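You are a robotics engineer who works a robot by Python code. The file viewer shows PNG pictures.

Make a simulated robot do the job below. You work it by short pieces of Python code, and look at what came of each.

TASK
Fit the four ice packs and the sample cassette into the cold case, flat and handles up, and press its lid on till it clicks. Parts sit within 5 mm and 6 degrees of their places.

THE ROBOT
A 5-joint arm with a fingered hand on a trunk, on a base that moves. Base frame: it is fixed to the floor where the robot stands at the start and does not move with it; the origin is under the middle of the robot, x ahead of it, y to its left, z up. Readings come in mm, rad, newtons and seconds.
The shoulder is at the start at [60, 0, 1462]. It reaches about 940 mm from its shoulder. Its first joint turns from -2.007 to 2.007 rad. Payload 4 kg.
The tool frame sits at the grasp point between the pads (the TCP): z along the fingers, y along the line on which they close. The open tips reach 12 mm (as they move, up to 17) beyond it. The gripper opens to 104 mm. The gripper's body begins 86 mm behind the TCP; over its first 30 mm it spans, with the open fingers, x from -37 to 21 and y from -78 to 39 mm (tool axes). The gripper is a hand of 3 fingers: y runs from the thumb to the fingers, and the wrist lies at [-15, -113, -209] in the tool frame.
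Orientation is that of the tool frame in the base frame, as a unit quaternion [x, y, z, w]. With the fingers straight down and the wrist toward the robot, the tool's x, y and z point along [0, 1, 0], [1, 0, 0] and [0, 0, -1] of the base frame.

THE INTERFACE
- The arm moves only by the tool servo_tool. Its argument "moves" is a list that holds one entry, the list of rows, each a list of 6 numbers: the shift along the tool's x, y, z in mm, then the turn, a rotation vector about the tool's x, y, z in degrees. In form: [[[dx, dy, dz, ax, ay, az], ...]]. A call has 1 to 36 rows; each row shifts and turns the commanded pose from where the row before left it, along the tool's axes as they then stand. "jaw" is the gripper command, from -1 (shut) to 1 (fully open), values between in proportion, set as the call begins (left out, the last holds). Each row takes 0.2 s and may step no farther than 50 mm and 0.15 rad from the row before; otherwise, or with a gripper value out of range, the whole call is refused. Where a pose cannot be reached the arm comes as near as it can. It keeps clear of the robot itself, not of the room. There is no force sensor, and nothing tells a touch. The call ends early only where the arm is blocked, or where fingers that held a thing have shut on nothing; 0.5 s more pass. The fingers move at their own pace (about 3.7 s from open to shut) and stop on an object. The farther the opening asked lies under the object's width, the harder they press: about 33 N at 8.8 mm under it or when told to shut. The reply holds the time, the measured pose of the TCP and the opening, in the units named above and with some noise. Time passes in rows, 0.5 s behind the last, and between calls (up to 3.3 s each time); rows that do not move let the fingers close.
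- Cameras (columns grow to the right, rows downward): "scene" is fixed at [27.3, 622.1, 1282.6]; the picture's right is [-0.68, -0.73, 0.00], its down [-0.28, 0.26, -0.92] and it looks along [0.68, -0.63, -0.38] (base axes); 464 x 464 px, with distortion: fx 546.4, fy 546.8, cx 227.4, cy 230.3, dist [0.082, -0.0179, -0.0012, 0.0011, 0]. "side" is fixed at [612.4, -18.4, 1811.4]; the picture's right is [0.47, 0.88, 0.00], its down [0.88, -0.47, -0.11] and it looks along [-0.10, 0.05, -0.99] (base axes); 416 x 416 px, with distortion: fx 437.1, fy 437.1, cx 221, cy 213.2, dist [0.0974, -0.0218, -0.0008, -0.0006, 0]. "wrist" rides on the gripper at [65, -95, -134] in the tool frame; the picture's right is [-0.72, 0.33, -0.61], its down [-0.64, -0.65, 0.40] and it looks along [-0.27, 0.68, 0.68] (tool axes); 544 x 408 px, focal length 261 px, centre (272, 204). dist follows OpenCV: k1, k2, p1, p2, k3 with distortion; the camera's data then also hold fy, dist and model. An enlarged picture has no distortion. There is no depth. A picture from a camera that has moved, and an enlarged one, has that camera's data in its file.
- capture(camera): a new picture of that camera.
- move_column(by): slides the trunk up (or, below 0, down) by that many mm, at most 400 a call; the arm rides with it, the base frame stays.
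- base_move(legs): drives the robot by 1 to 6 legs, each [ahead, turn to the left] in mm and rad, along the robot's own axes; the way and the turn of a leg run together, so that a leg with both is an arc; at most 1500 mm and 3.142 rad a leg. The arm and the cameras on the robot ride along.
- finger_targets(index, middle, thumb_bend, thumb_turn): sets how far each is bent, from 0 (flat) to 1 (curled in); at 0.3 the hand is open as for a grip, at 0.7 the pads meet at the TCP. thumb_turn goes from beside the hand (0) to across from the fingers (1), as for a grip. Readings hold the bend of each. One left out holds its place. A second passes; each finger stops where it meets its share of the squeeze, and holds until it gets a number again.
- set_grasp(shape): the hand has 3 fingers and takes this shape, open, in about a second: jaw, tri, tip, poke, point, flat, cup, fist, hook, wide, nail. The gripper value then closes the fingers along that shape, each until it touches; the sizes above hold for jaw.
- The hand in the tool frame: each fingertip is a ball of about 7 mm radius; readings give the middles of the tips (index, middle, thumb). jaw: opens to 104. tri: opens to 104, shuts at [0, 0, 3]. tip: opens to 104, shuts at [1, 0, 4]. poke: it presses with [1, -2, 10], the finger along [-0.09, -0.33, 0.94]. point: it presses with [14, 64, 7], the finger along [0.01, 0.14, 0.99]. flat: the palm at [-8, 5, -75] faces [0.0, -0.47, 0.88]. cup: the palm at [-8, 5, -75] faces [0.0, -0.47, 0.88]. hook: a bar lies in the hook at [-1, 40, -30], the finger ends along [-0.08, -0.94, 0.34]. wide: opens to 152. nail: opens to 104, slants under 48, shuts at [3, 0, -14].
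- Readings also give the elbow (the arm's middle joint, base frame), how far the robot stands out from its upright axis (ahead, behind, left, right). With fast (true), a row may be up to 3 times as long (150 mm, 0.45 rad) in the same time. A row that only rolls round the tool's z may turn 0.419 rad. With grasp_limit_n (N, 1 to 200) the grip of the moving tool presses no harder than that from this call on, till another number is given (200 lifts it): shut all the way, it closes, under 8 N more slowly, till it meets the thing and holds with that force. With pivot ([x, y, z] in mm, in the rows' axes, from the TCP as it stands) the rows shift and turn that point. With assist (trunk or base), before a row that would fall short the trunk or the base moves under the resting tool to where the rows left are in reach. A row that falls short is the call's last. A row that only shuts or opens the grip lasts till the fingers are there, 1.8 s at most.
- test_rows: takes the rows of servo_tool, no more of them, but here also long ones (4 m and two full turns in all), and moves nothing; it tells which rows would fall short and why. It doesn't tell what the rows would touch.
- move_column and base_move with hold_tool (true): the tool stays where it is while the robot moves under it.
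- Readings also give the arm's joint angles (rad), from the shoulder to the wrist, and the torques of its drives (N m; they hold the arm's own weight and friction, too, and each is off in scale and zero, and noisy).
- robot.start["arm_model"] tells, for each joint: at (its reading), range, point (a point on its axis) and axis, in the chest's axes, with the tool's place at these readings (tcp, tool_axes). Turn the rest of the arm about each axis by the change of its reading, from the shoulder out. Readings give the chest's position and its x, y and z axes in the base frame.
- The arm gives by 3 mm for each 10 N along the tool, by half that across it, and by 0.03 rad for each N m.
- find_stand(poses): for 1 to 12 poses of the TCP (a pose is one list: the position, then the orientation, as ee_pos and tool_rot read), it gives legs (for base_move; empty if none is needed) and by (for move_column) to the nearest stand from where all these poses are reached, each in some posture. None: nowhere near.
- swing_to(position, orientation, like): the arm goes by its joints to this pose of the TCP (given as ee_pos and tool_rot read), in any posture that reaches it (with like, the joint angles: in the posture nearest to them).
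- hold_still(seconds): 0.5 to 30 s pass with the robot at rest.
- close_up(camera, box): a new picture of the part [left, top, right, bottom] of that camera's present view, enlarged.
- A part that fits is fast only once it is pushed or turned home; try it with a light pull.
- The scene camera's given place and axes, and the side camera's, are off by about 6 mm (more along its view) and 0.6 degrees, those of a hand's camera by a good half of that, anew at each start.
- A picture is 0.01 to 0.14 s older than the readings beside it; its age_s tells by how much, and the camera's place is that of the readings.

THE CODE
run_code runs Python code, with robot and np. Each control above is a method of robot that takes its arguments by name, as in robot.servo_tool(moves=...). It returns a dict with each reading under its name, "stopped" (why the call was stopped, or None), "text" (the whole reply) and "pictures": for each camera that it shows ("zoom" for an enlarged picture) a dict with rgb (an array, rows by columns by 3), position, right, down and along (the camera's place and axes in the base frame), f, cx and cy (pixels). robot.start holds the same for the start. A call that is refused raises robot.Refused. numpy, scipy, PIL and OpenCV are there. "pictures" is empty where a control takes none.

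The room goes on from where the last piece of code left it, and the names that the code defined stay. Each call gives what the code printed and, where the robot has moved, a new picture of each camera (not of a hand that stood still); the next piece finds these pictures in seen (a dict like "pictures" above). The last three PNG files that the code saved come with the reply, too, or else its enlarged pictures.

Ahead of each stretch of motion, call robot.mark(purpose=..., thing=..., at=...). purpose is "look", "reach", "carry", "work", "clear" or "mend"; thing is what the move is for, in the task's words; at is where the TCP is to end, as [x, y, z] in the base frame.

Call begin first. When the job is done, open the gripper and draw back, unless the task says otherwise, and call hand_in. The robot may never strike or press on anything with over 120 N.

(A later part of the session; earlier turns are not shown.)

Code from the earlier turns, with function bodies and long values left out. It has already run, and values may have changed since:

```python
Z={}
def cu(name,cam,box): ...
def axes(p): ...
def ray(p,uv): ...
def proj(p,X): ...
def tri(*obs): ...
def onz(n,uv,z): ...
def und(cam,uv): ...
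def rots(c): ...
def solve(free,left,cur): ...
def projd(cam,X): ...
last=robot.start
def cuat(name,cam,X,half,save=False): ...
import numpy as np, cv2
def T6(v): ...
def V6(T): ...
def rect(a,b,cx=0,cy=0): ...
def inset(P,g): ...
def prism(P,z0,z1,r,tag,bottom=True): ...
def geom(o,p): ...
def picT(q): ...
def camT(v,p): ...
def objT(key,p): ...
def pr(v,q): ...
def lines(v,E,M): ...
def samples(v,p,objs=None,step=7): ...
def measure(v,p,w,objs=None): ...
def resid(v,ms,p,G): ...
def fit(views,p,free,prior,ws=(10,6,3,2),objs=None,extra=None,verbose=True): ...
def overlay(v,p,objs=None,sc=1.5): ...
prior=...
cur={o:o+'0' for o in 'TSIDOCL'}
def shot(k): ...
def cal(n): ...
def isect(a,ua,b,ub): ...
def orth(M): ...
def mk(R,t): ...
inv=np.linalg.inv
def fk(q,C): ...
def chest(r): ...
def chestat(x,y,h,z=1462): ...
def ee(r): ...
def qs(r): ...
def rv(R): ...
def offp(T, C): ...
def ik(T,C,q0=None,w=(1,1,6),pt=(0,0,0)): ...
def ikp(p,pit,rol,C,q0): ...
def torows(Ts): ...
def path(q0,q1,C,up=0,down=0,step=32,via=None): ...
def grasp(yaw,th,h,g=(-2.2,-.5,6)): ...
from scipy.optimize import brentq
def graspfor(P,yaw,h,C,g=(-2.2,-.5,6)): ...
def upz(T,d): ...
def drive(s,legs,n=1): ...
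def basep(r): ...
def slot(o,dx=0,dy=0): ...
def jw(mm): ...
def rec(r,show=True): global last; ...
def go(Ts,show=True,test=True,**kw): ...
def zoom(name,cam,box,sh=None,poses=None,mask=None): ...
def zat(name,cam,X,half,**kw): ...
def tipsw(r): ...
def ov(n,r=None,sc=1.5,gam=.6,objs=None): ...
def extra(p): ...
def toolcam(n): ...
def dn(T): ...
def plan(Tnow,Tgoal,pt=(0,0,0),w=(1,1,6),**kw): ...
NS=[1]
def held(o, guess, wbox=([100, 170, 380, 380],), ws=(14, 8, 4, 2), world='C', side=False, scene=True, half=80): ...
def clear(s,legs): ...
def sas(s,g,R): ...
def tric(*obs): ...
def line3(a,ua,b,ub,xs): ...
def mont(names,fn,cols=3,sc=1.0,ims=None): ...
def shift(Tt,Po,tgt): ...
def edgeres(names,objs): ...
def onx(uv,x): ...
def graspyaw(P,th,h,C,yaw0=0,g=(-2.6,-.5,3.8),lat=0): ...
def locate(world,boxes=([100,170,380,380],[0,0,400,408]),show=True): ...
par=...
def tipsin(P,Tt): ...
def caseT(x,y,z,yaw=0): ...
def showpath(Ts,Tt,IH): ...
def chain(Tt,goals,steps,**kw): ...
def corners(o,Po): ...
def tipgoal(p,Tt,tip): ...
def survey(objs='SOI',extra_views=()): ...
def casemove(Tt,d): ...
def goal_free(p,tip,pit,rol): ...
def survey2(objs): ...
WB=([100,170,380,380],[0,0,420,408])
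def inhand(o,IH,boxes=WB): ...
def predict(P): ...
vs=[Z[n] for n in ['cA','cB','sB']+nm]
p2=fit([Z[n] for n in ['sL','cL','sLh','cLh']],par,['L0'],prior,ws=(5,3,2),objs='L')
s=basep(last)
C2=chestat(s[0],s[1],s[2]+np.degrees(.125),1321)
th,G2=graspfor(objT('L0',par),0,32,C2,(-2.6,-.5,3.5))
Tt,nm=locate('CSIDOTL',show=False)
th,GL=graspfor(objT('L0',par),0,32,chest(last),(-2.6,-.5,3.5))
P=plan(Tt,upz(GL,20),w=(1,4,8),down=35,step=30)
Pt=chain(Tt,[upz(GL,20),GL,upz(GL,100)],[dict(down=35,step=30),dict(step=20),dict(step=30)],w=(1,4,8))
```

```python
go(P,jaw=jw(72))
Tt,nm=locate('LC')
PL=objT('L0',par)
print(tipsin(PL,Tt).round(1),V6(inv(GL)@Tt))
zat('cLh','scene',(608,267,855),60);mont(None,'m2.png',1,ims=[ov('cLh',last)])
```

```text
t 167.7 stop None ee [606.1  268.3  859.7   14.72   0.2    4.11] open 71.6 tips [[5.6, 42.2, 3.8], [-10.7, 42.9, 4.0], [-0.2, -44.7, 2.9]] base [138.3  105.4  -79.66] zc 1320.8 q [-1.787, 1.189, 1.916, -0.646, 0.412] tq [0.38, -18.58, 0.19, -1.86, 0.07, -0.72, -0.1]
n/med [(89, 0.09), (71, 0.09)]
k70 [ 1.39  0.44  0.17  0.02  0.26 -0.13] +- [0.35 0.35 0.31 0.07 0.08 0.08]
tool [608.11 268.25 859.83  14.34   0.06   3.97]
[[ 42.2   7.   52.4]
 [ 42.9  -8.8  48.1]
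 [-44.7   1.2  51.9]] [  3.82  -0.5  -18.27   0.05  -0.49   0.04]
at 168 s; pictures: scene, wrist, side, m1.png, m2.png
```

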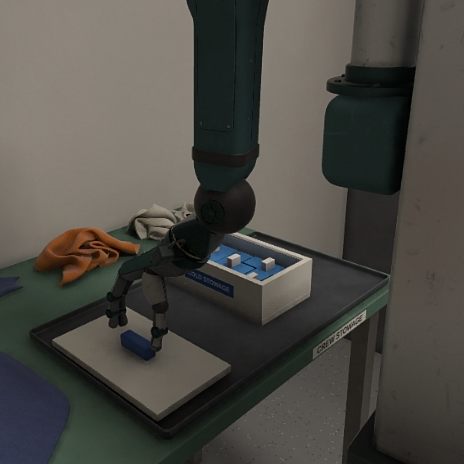

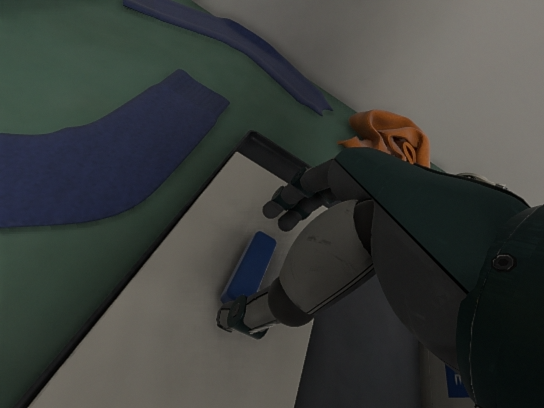

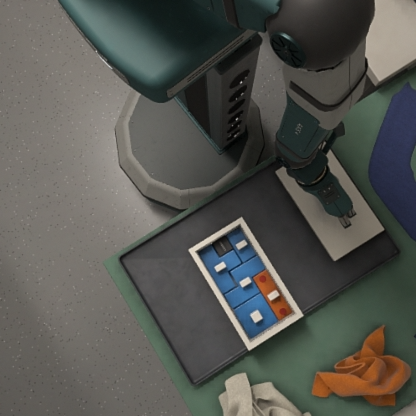

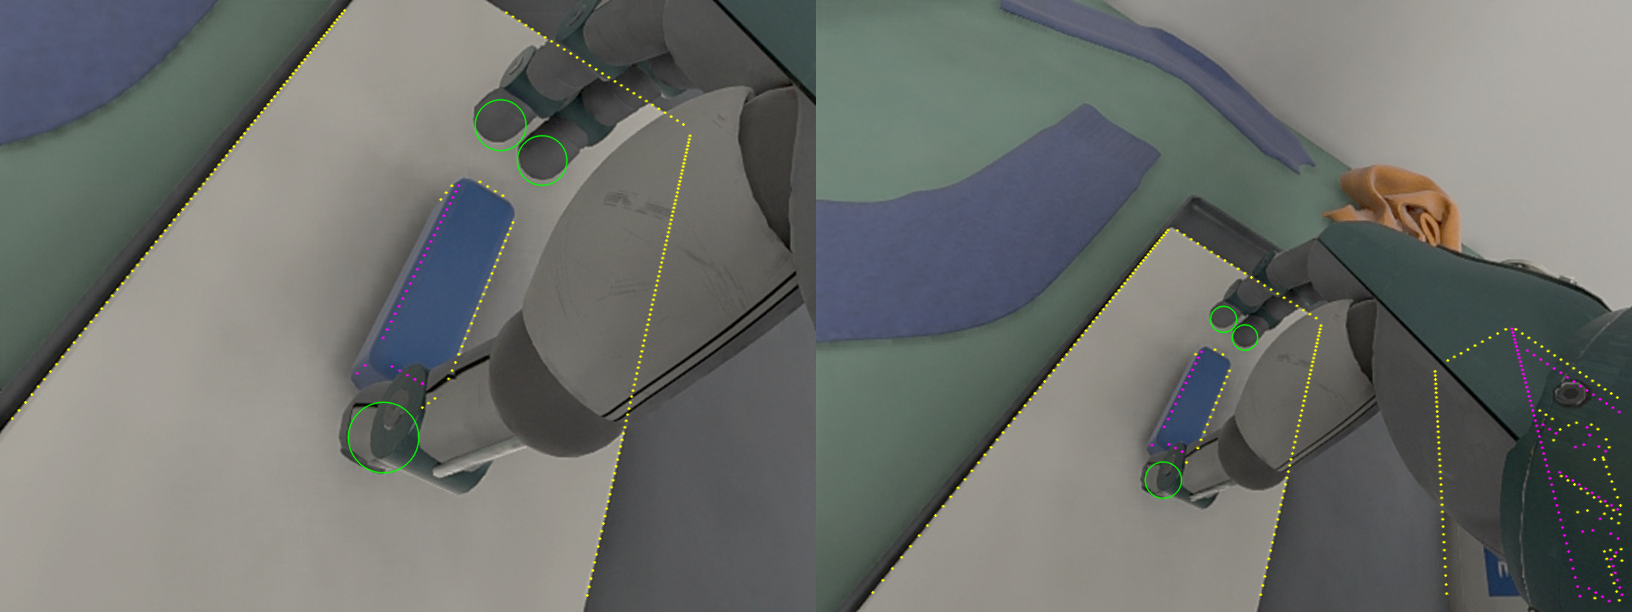

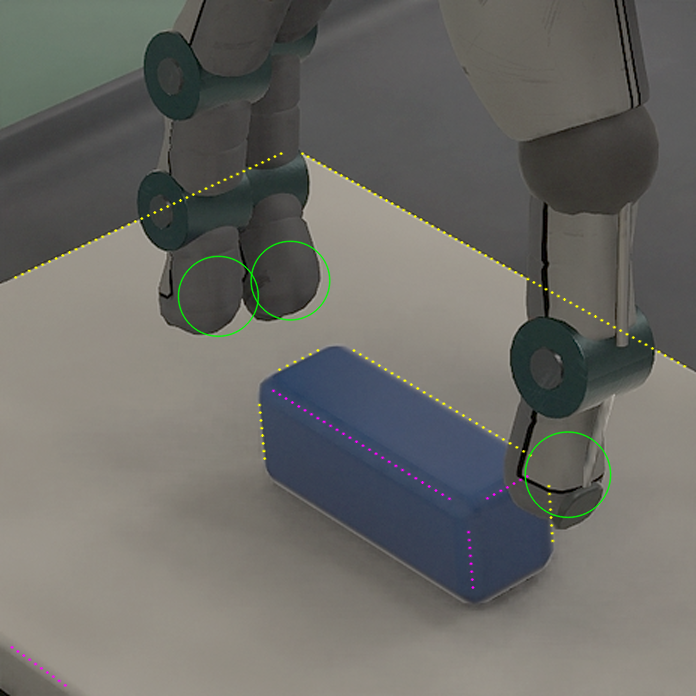

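```python
survey2('SOIDT')
def ovt(n,Tt,sc=1.5,gam=.6):
    v=Z[n];im=ov(n,None,sc,gam);Ti=inv(camT(v,par))
    for X in last['fingertips']:
        q=(Ti@Tt@np.r_[X,1])[:3];u=(pr(v,q)+.5)*sc-.5;cv2.circle(im,(int(u[0]*16),int(u[1]*16)),int(7*v['f']/q[2]*sc*16),(0,255,0),1,cv2.LINE_AA,4)
    return im
zat('sLh','side',(635,269,855),45);zoom('wz','wrist',[220,170,330,280],'k%d'%NS[0])
mont(None,'m3.png',3,ims=[ovt(n,Tt) for n in ('cLh','sLh','wz')])
```

```text
n/med [(106, 0.04), (235, 0.07), (236, 0.04), (237, 0.07)]
C1 [676.57  10.75   3.47] +- [0.04 0.03 0.02]
n/med [(102, 0.22), (76, 0.15), (155, 0.43), (148, 0.35)]
Sin [ 677.32   11.59 -177.2 ] +- [0.08 0.1  0.2 ]
Oin [750.74  -2.01   3.65] +- [0.23 0.09 0.32]
Iin [729.51  50.16   3.29] +- [0.2  0.55 2.4 ]
Din [603.79  42.2    2.84] +- [0.11 0.25 0.85]
Tin [623.72 -20.56   2.47] +- [0.07 0.1  0.14]
S corners in case [[0.7, 54.1, 12.2], [-33.6, 54.5, 12.2], [-34.5, -15.9, 12.2], [1.4, -16.3, 12.2], [0.9, -52.3, 12.2], [35.3, -52.7, 12.2], [36.2, 17.8, 12.2], [0.3, 18.2, 12.2]]
  offset [  0.8    0.79 179.33]
O corners in case [[38.2, -52.5, 12.2], [108.6, -52.3, 12.2], [108.4, 18.1, 12.2], [38.0, 17.9, 12.2]]
  offset [1.26 0.77 0.18]
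I corners in case [[2.0, 19.1, 12.2], [108.3, 18.7, 12.2], [108.5, 53.2, 12.2], [2.1, 53.5, 12.2]]
  offset [ 1.23  0.12 -0.18]
D corners in case [[-106.1, 19.0, 12.2], [-35.7, 18.2, 12.2], [-35.4, 52.6, 12.2], [-105.7, 53.4, 12.2]]
  offset [ 1.26 -0.2  -0.63]
T corners in case [[-108.2, -53.4, 12.2], [-1.8, -55.2, 12.2], [-1.2, -20.6, 12.2], [-37.2, -20.0, 12.2], [-36.6, 15.8, 12.2], [-71.0, 16.4, 12.2], [-71.7, -19.5, 12.2], [-107.6, -18.9, 12.2]]
  offset [-0.65 -1.06 -1.  ]
at 168 s; pictures: m2.png, m3.png
```

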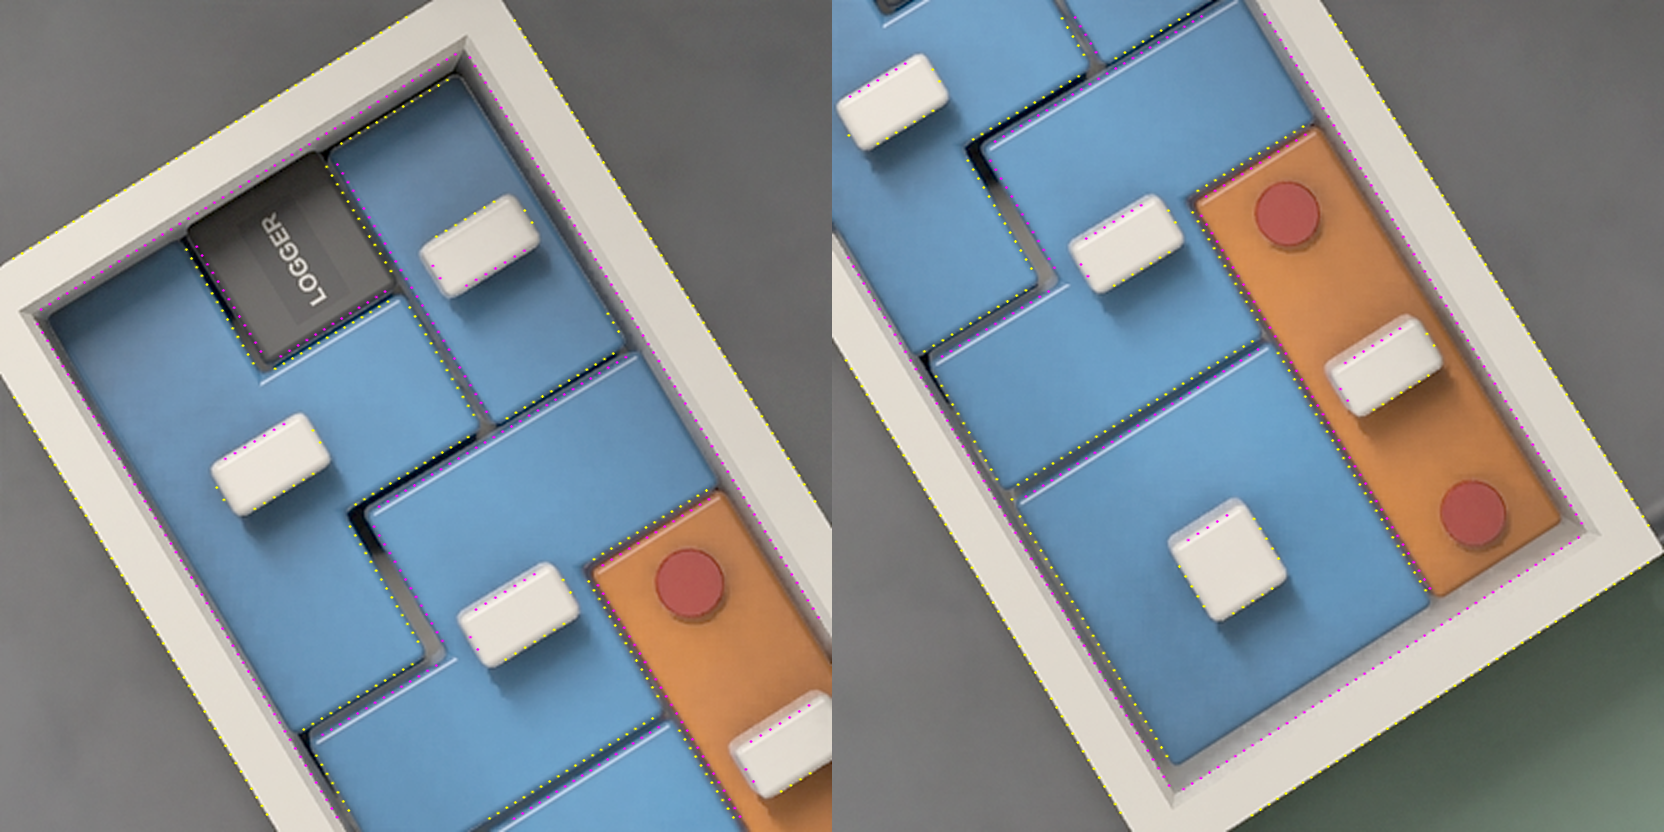

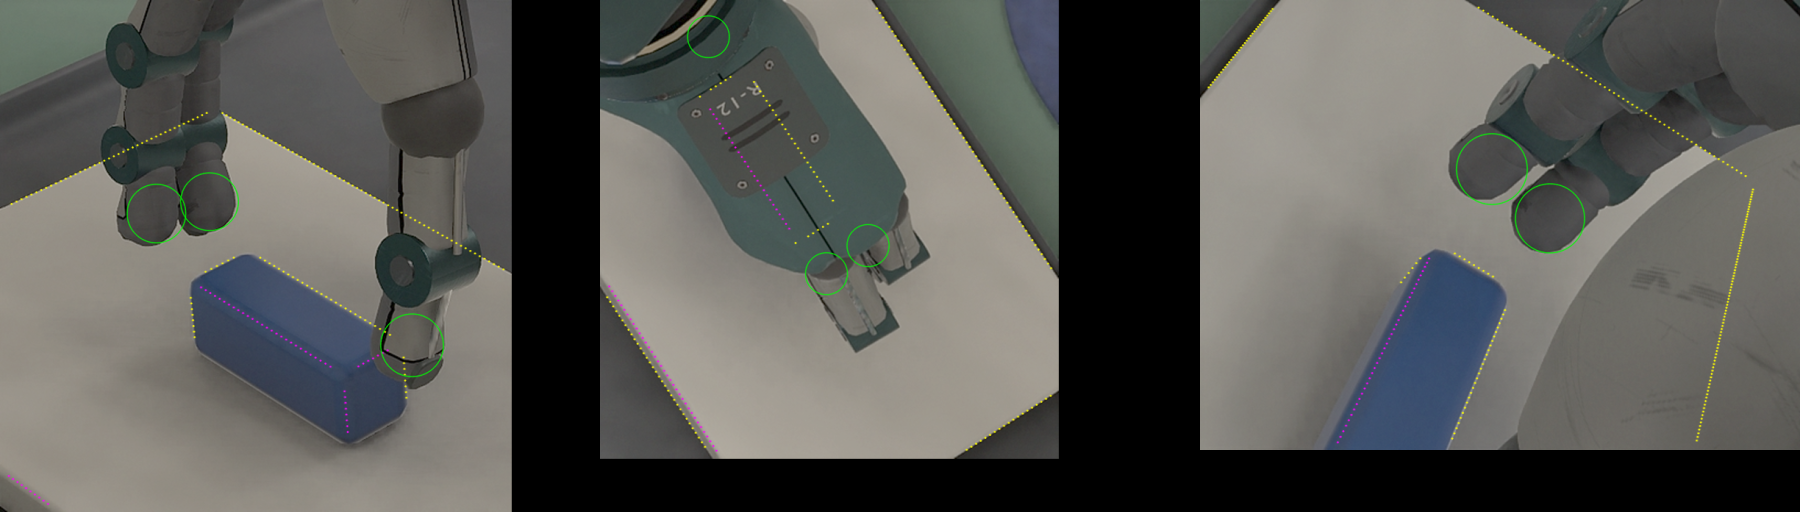

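```python
Tg=Tt.copy();Tg[:3,3]+=PL[:3,:3]@np.array([0.5,0.6,-18.2])
P=plan(Tt,Tg,w=(1,4,8),step=12)
go(P,jaw=jw(65))
Tt,nm=locate('L',show=False)
print(tipsin(PL,Tt).round(1),V6(inv(GL)@Tt))
zat('cLh','scene',(608,267,845),55);zat('sLh','side',(635,269,855),45);zoom('wz','wrist',[220,170,330,280],'k%d'%NS[0])
mont(None,'m3.png',3,ims=[ovt(n,Tt) for n in ('cLh','sLh','wz')])
```

```text
ik [-1.79  1.24  1.87 -0.66  0.41] [ 0.   -0.   -0.    0.04  0.    0.  ]
t 168.6 stop None ee [608.5  271.6  842.2   14.72   0.2    4.11] open 64.3 tips [[5.4, 38.7, 4.4], [-10.4, 39.2, 3.7], [-0.3, -39.1, 2.6]] base [138.4  105.5  -79.66] zc 1320.8 q [-1.787, 1.241, 1.871, -0.654, 0.412] tq [0.45, -18.32, 0.03, -2.39, 0.1, -0.8, -0.12]
n/med [(82, 0.06), (75, 0.09)]
k71 [ 0.52  0.6  -0.   -0.07  0.03 -0.1 ] +- [0.34 0.35 0.34 0.09 0.09 0.08]
tool [609.24 269.42 841.95  14.57   0.25   4.07]
[[ 39.9   8.1  33.7]
 [ 40.4  -7.4  30.4]
 [-37.9   2.   34.4]] [ 0.3   0.7  -0.71  0.26 -0.27 -0.01]
at 169 s; pictures: scene, wrist, side, m3.png
```

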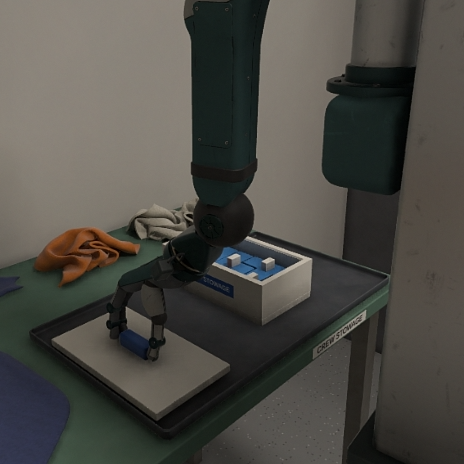

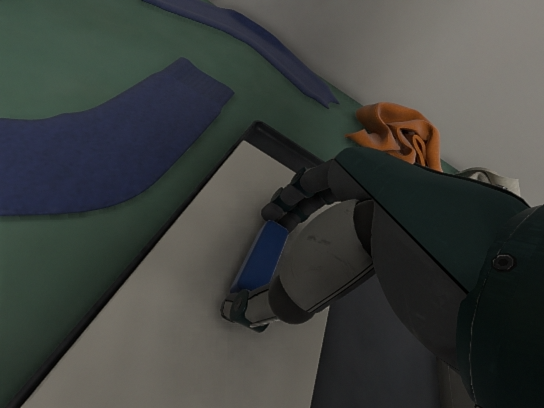

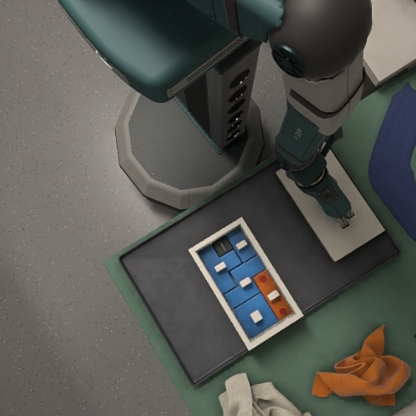

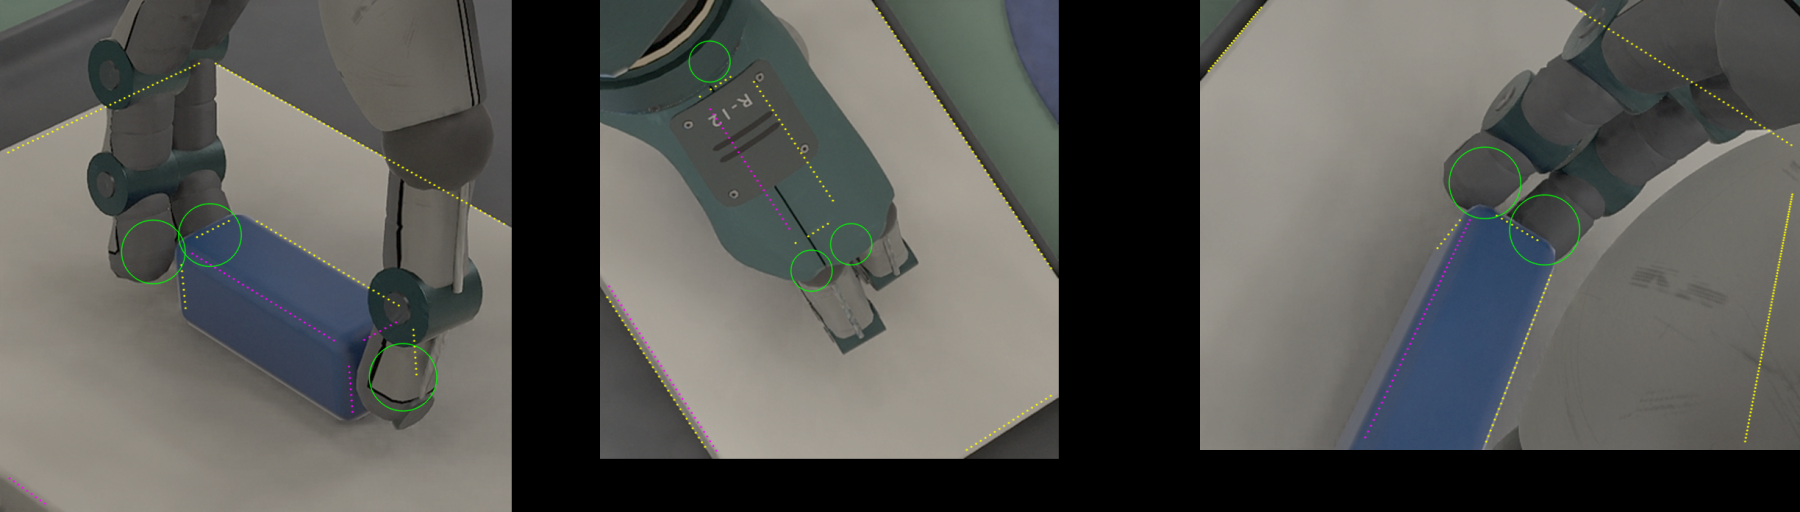

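```python
r=rec(robot.servo_tool(moves=[[[0]*6]],jaw=-1,grasp_limit_n=16))
Tt,Po,nm=held('L',PL,wbox=WB,world='L',side=True,half=135,ws=(6,3,2))
zat('cLh','scene',(608,267,845),55);zat('sLh','side',(635,269,855),45);zoom('wz','wrist',[220,170,330,280],'k%d'%NS[0])
mont(None,'m3.png',3,ims=[ovt(n,Tt) for n in ('cLh','sLh','wz')])
```

```text
t 169.9 stop None ee [608.8  271.7  841.7   14.72   0.2    4.11] open 53.7 tips [[6.4, 33.5, 4.4], [-11.4, 33.3, 4.1], [0.0, -35.0, 2.3]] base [138.5  105.6  -79.66] zc 1320.8 q [-1.787, 1.243, 1.869, -0.656, 0.412] tq [0.25, -18.54, 0.17, -2.48, 0.08, -0.77, 0.02]
n/med [(77, 0.05), (74, 0.09), (65, 0.06)]
k72 [ 0.81  0.52  0.02 -0.07  0.12 -0.12] +- [0.34 0.34 0.3  0.07 0.08 0.07]
n/med [(74, 0.1), (72, 0.1), (57, 0.07), (115, 0.36), (126, 0.36)]
Lh72 [609.68 267.65 806.05   1.27   0.09   3.98] +- [0.15 0.04 0.1  0.11 0.08 0.04]
tool [609.02 269.63 841.28  14.42   0.19   4.12] in hand [  0.63 -10.73 -33.62 -13.15  -0.13  -0.11] in case [-51.2  260.47   0.91   1.27   0.09   0.5 ]
tips in part [[32.9, 10.1, 32.3], [32.7, -7.3, 28.5], [-35.6, 3.2, 33.0]]
at 170 s; pictures: scene, wrist, side, m1.png, m3.png
```

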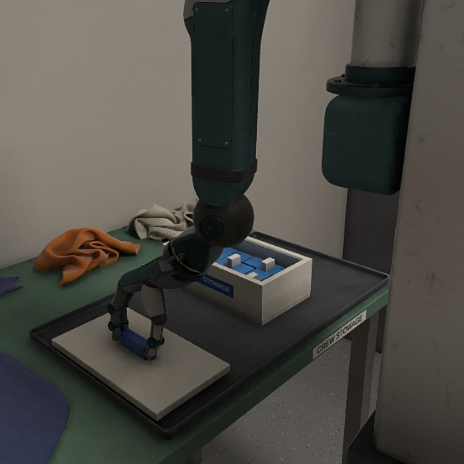

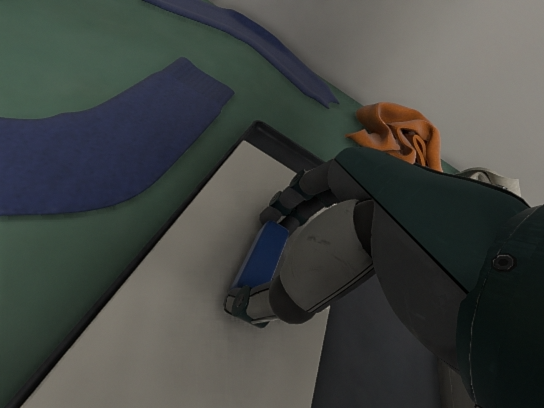

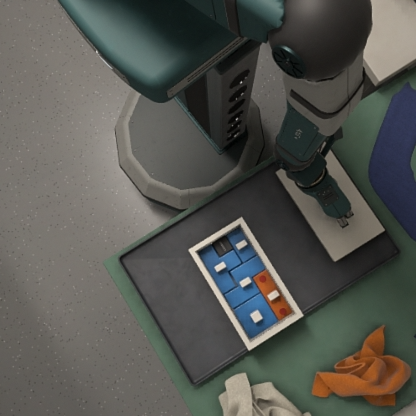

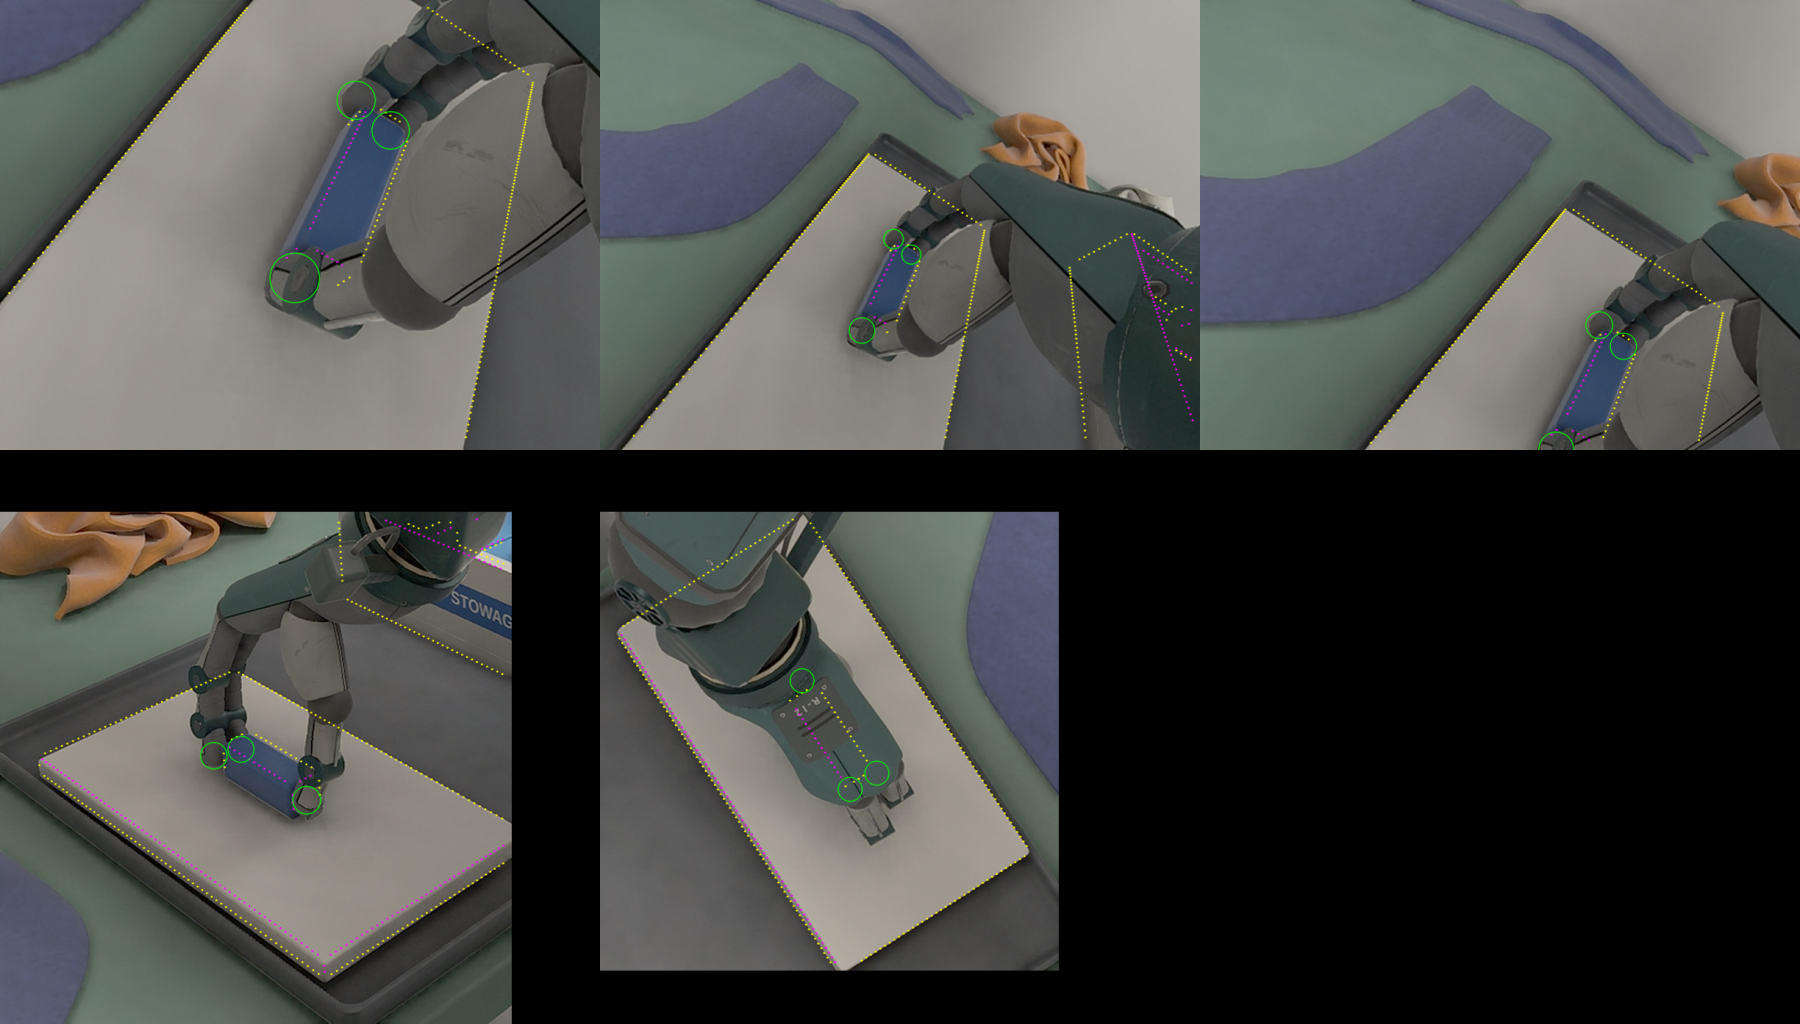

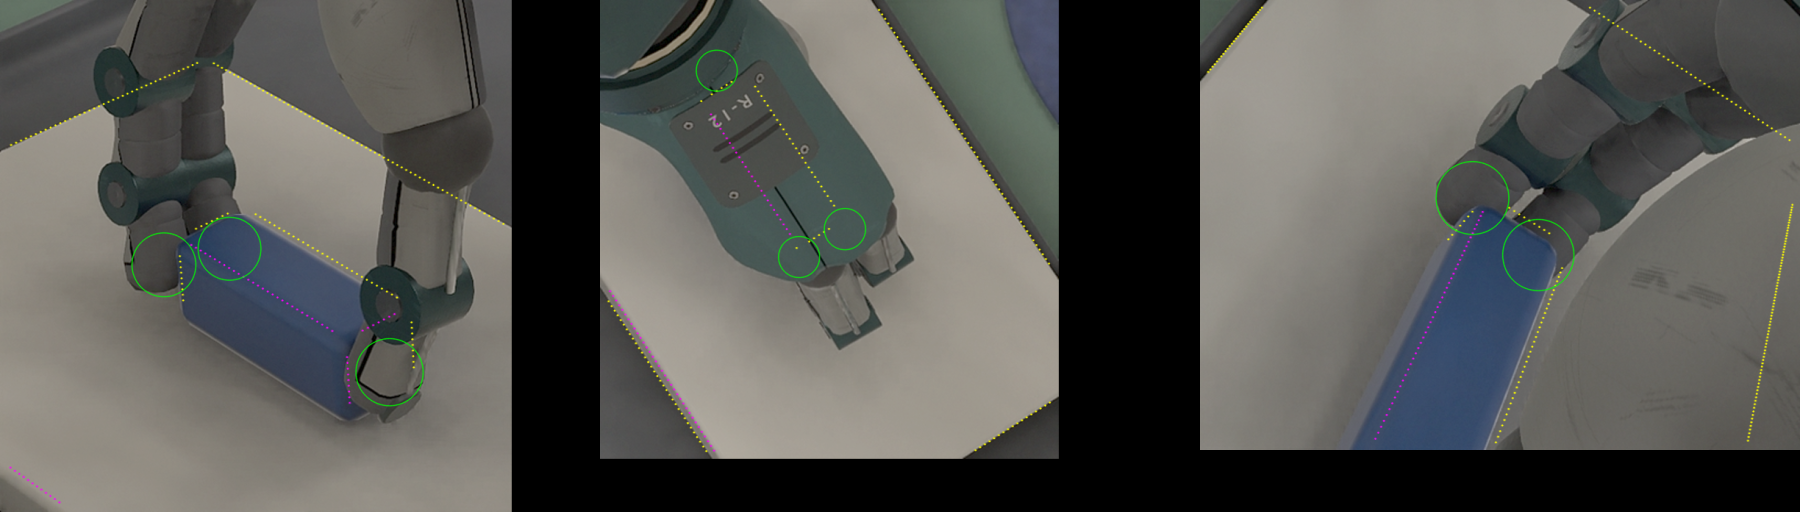

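```python
def lidfit(guess,ws=(8,4,2),half=55,show=True,fn='m1.png'):
    NS[0]+=1;n=NS[0];key='Lh%d'%n;par[key]=V6(guess);cur['L']=key;prior[key]=(par[key].copy(),np.array([6,6,6,5,5,5.]))
    names=[]
    for j,(a,b) in enumerate([(-1,-1),(-1,1),(1,1),(1,-1)]):
        X=(guess@np.r_[a*100,b*52,14,1])[:3]
        for cam in ('side','scene'):
            nm_='%s%d_%d'%(cam[:2],n,j);zat(nm_,cam,X,half);names.append(nm_)
    par.update(fit([Z[x] for x in names],par,[key],prior,ws=ws,objs='L'))
    Po=objT(key,par);print('lid in case',V6(inv(objT(cur['C'],par))@Po))
    if show:mont(None,fn,3,ims=[ov(x) for x in names[0::2]+names[1::2]])
    return Po,names
Po,nm=lidfit(PL,ws=(4,3,2))
IH=inv(Tt)@Po;print(tipsin(Po,Tt).round(1))
```

```text
n/med [(45, 0.04), (57, 0.07), (42, 0.04), (18, 1.42), (79, 0.12), (58, 0.46), (77, 0.08), (63, 0.17)]
Lh73 [609.78 267.6  805.29   0.18   0.06   3.98] +- [0.05 0.03 0.05 0.07 0.03 0.02]
lid in case [-51.11 260.42   0.16   0.18   0.06   0.51]
[[ 32.8   9.6  33.2]
 [ 32.7  -7.8  29.1]
 [-35.7   2.7  33.8]]
at 170 s; pictures: m1.png
```

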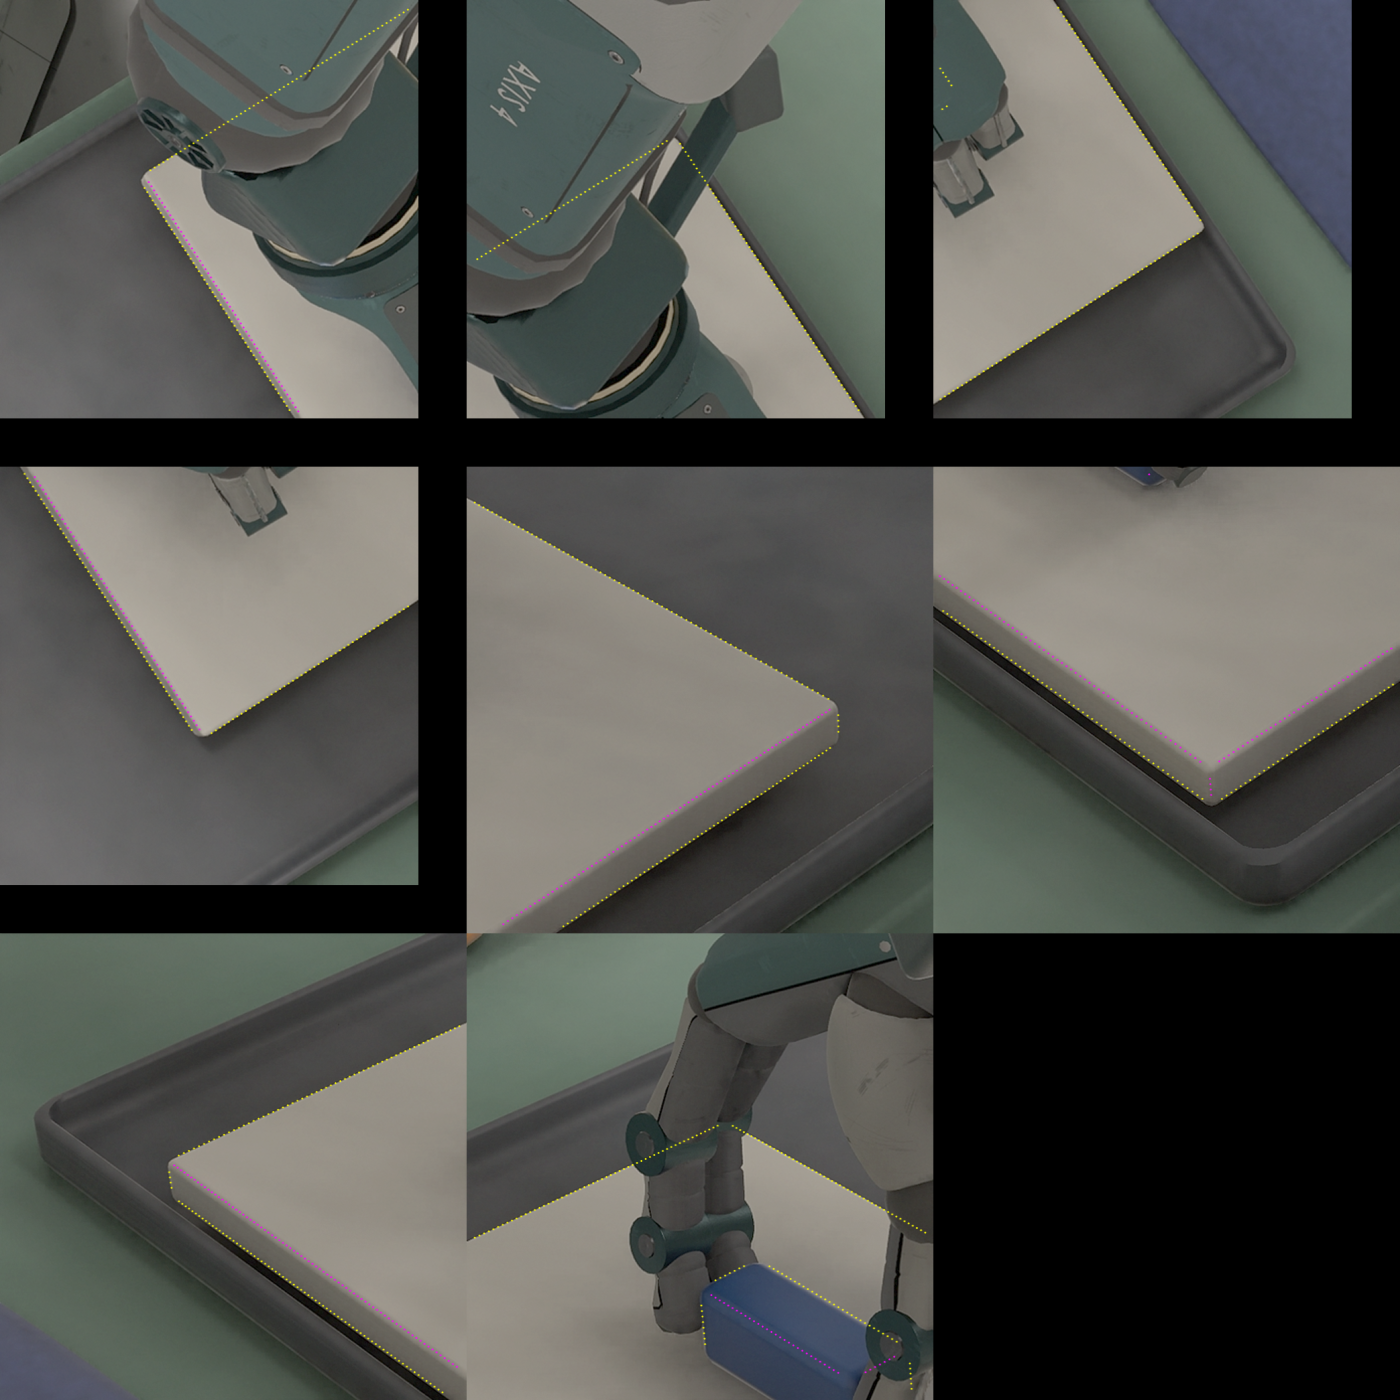

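```python
IH=inv(Tt)@PL;Tt=Po@inv(IH)
LT=caseT(0,0,73.72-7.9)
robot.mark(purpose='carry',thing='lid of the cold case',at=(LT@inv(IH))[:3,3].round().tolist())
P=plan(Tt,upz(Tt,20),pt=IH[:3,3],w=(1,4,8),step=10)
go(P)
Po,nm=lidfit(predict(P),ws=(14,8,4,2))
```

```text
ik [-1.79  1.18  1.91 -0.64  0.41] [-0.  0. -0. -0. -0. -0.]
t 170.9 stop None ee [607.9  270.9  861.6   14.72   0.2    4.11] open 52.8 tips [[6.4, 33.5, 4.4], [-11.4, 33.3, 4.1], [-0.2, -35.8, 3.0]] base [138.3  105.5  -79.67] zc 1320.8 q [-1.789, 1.182, 1.918, -0.644, 0.414] tq [0.11, -19.2, 0.21, -2.58, 0.13, -0.85, 0.02]
n/med [(46, 0.26), (103, 0.17), (43, 0.25), (68, 0.06), (78, 0.1), (97, 0.14), (75, 0.27), (83, 0.12)]
Lh74 [608.83 268.14 825.81   0.91   0.03   4.22] +- [0.04 0.03 0.03 0.03 0.02 0.02]
lid in case [-52.02 261.02  20.67   0.91   0.03   0.75]
at 171 s; pictures: scene, wrist, side, m1.png
```

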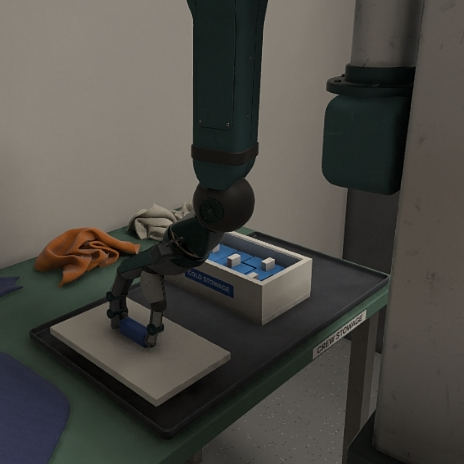

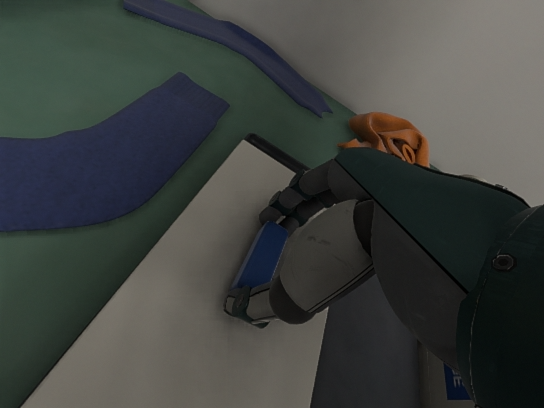

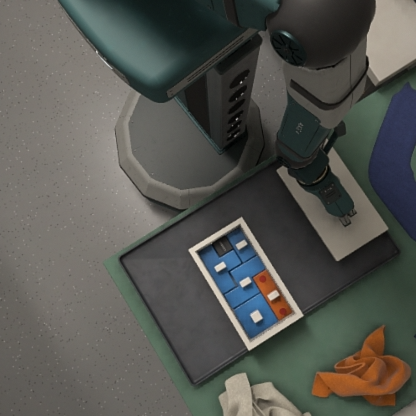

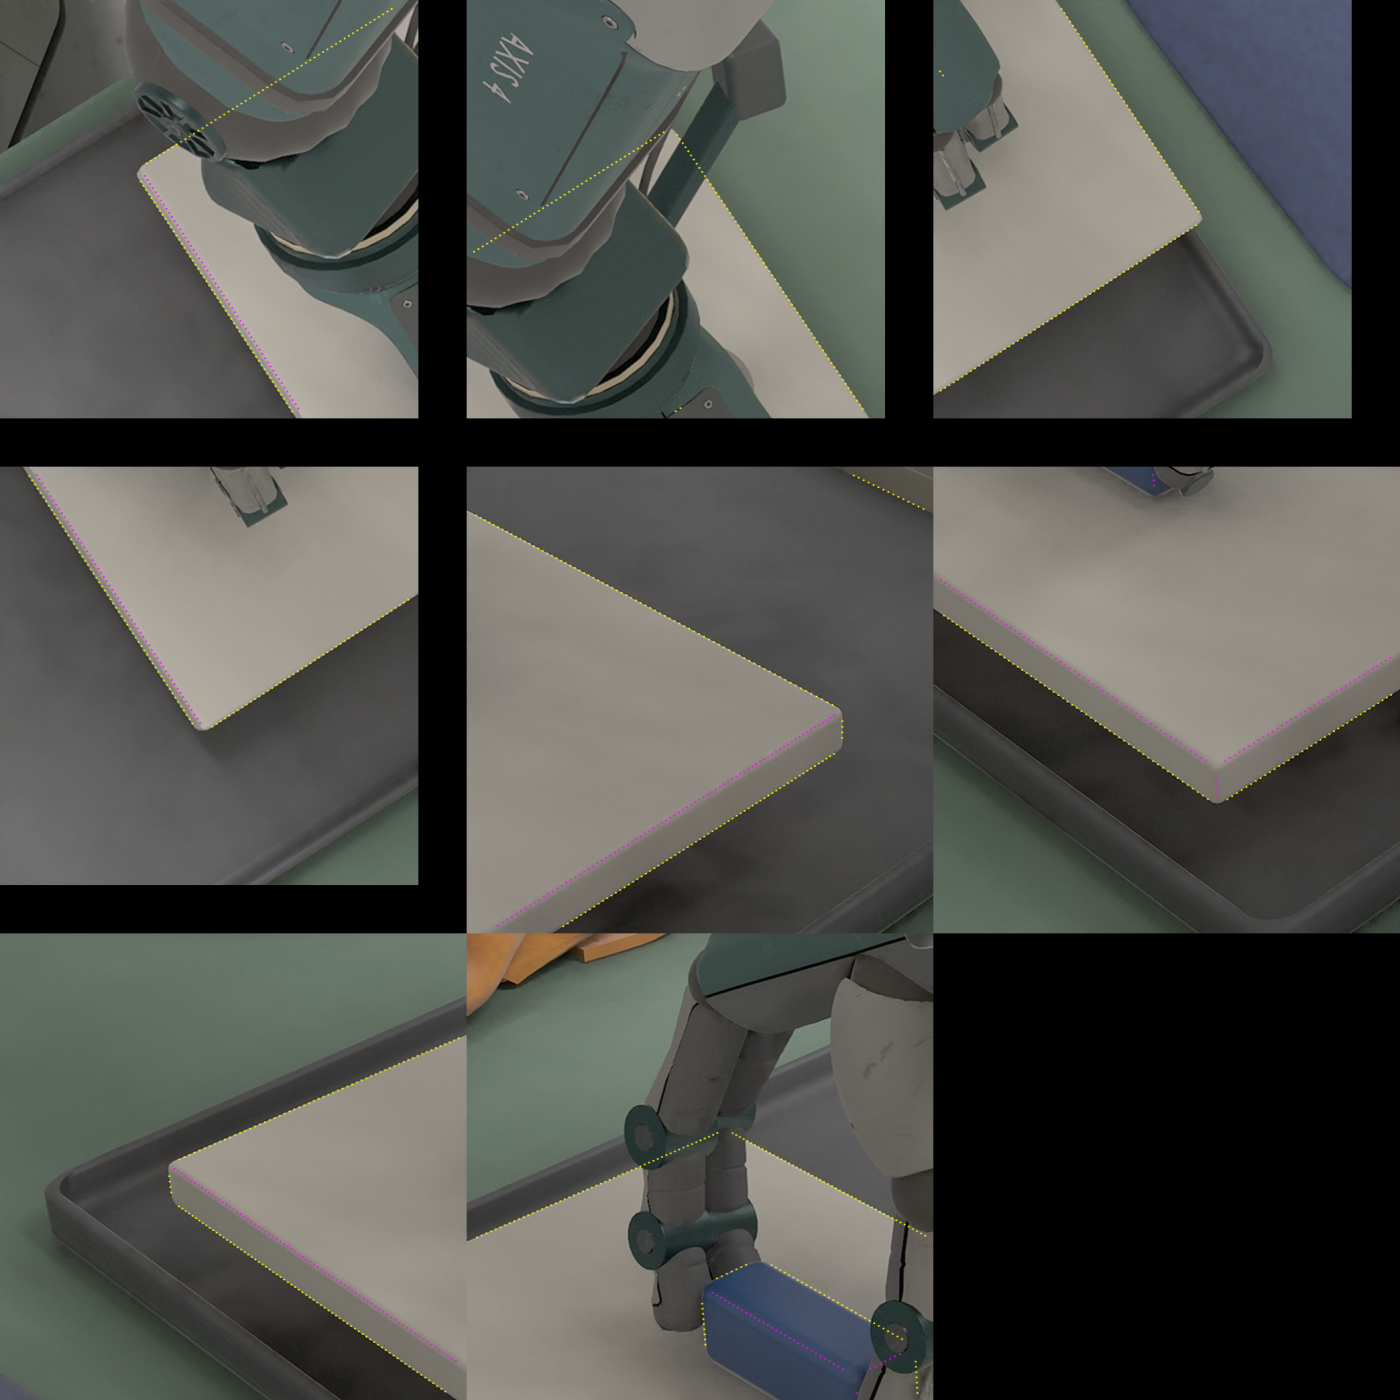

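```python
Tt,nm=locate('L',show=False);IH=inv(Tt)@Po;print(tipsin(Po,Tt).round(1))
Gp=LT@inv(IH);s=basep(last)
mk_legs=lambda d:[[d/2,-0.16],[d/2,0.16]]
d=brentq(lambda d:offp(Gp,chestat(*drive(s,mk_legs(d))[-1],1321)),100,500);legs=mk_legs(d);S2=drive(s,legs)[-1];print(legs,S2,clear(s,legs))
qh,e=ik(upz(Gp,34),chestat(*S2,1321),qs(last),pt=IH[:3,3],w=(1,4,8));print(qh,e)
P=path(qs(last),qh,chest(last),up=25,step=22)
print([(t@IH)[:3,3].round().tolist() for t in P]);print(robot.test_rows(moves=[torows(P)])['text'])
mont(None,'m1.png',2,ims=[ov(x) for x in nm])
```

```text
n/med [(82, 0.05), (75, 0.09)]
k75 [ 0.72  0.09 -0.04  0.08  0.08 -0.07] +- [0.34 0.35 0.32 0.08 0.08 0.08]
tool [608.83 269.37 862.52  14.66   0.12   4.06]
[[ 33.6   9.   33.9]
 [ 33.3  -8.4  29.9]
 [-35.7   2.4  33.8]]
[[127.93030340068711, -0.16], [127.93030340068711, 0.16]] [ 163.91 -148.8   -79.67] {'leg': np.float64(337.0), 'backleg': np.float64(857.0), 'wall': np.float64(935.0), 'rack': np.float64(901.0), 'bench': np.float64(354.0)}
[-1.75  0.98  1.93 -0.45  0.39] [ 0. -0.  0.  0.  0.  0.]
[[607.0, 269.0, 827.0], [607.0, 269.0, 835.0], [613.0, 268.0, 853.0], [623.0, 267.0, 868.0], [634.0, 266.0, 884.0], [646.0, 265.0, 898.0], [651.0, 265.0, 905.0]]
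every row is in reach
fingertips at the last pose, as now bent (base frame): [[685.0, 276.0, 938.0], [686.0, 260.0, 934.0], [616.0, 266.0, 937.0]]
at 171 s; pictures: scene, wrist, side, m1.png
```

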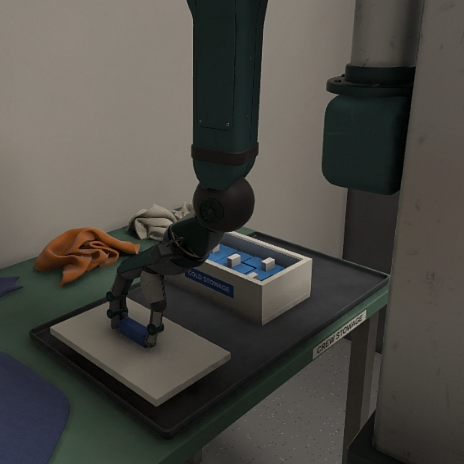

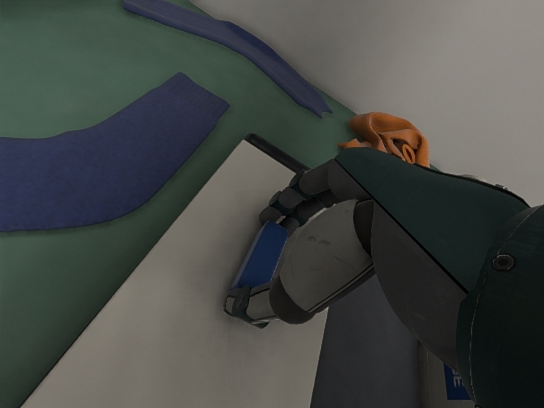

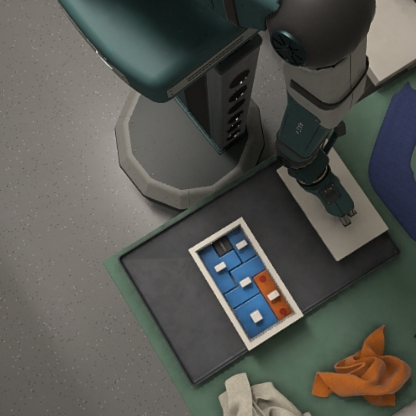

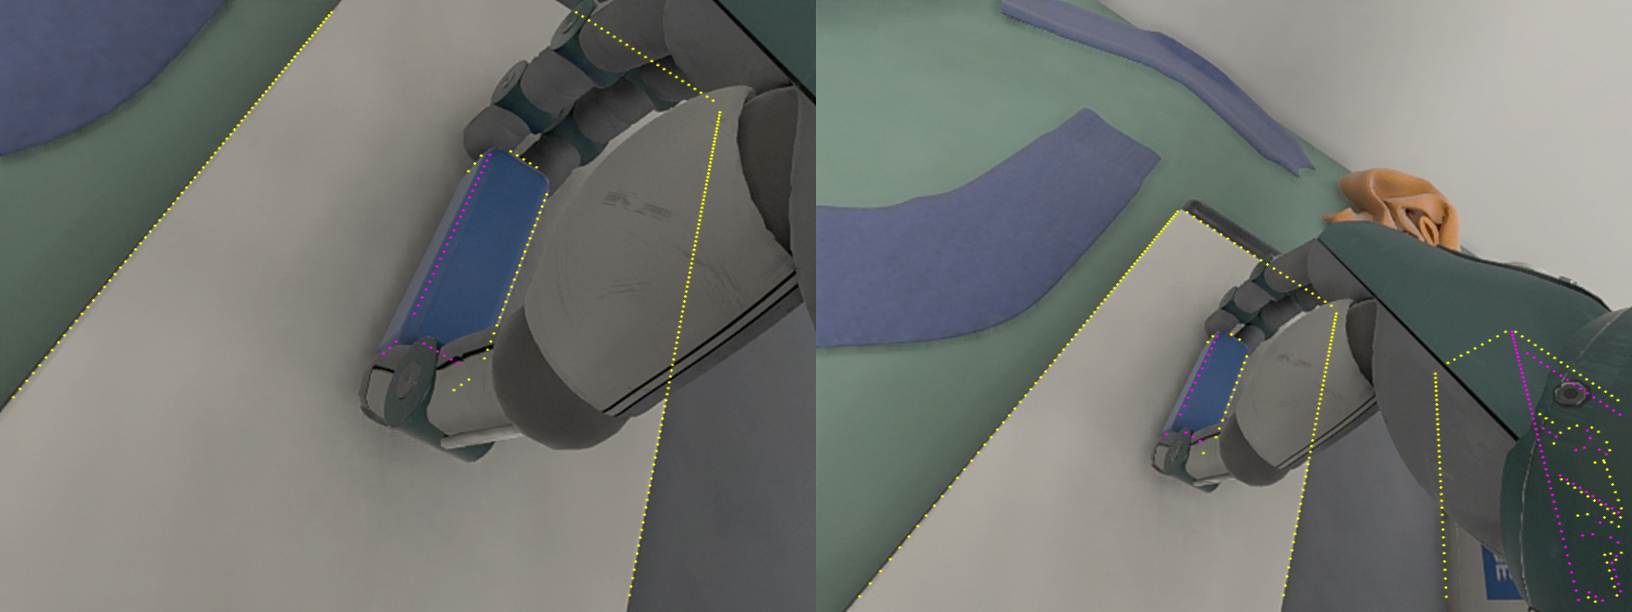

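```python
mk_legs=lambda d:[[d,-0.055]]
d=brentq(lambda d:offp(Gp,chestat(*drive(s,mk_legs(d))[-1],1321)),100,500);legs=mk_legs(d);S2=drive(s,legs)[-1];print(legs,S2,clear(s,legs))
qh,e=ik(upz(Gp,32),chestat(*S2,1321),qs(last),pt=IH[:3,3],w=(1,4,8));print(qh,e)
P=path(qs(last),qh,chest(last),up=25,step=20)
go(P)
if last['opening']>50 and last['stopped'] is None:
    r=rec(robot.base_move(legs=legs))
    Po,nm=lidfit(ee(last)@IH,ws=(16,10,4,2))
```

```text
[[253.10643037545438, -0.055]] [ 176.84 -144.62  -82.82] {'leg': np.float64(324.0), 'backleg': np.float64(844.0), 'wall': np.float64(922.0), 'rack': np.float64(905.0), 'bench': np.float64(360.0)}
[-1.81  0.98  1.96 -0.48  0.39] [ 0. -0.  0.  0.  0.  0.]
t 172.7 stop None ee [629.2  293.3  937.6   13.75   0.13   6.38] open 52.8 tips [[6.4, 33.5, 4.4], [-11.4, 33.3, 4.1], [-0.2, -35.8, 3.0]] base [138.4  105.5  -79.66] zc 1320.8 q [-1.81, 0.979, 1.962, -0.482, 0.389] tq [1.11, -19.53, 0.11, -3.54, 0.11, -0.94, -0.04]
t 175.1 stop None ee [676.    19.8  939.1   13.74   0.11   3.85] open 52.6 tips [[4.9, 33.8, 4.0], [-11.4, 33.3, 4.1], [-0.5, -35.0, 3.5]] base [ 179.   -142.6   -82.26] zc 1320.9 q [-1.81, 0.979, 1.963, -0.482, 0.389] tq [0.33, -19.5, -0.01, -3.58, 0.03, -0.83, -0.09]
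n/med [(27, 0.24), (76, 0.28), (74, 0.23), (89, 0.19), (80, 0.07), (86, 0.16), (80, 0.21), (100, 0.2)]
Lh76 [676.56  17.4  901.75   0.43   0.03   3.08] +- [0.04 0.04 0.03 0.03 0.02 0.03]
lid in case [ 0.4   6.63 96.61  0.43  0.03 -0.39]
at 175 s; pictures: scene, wrist, side, m1.png
```

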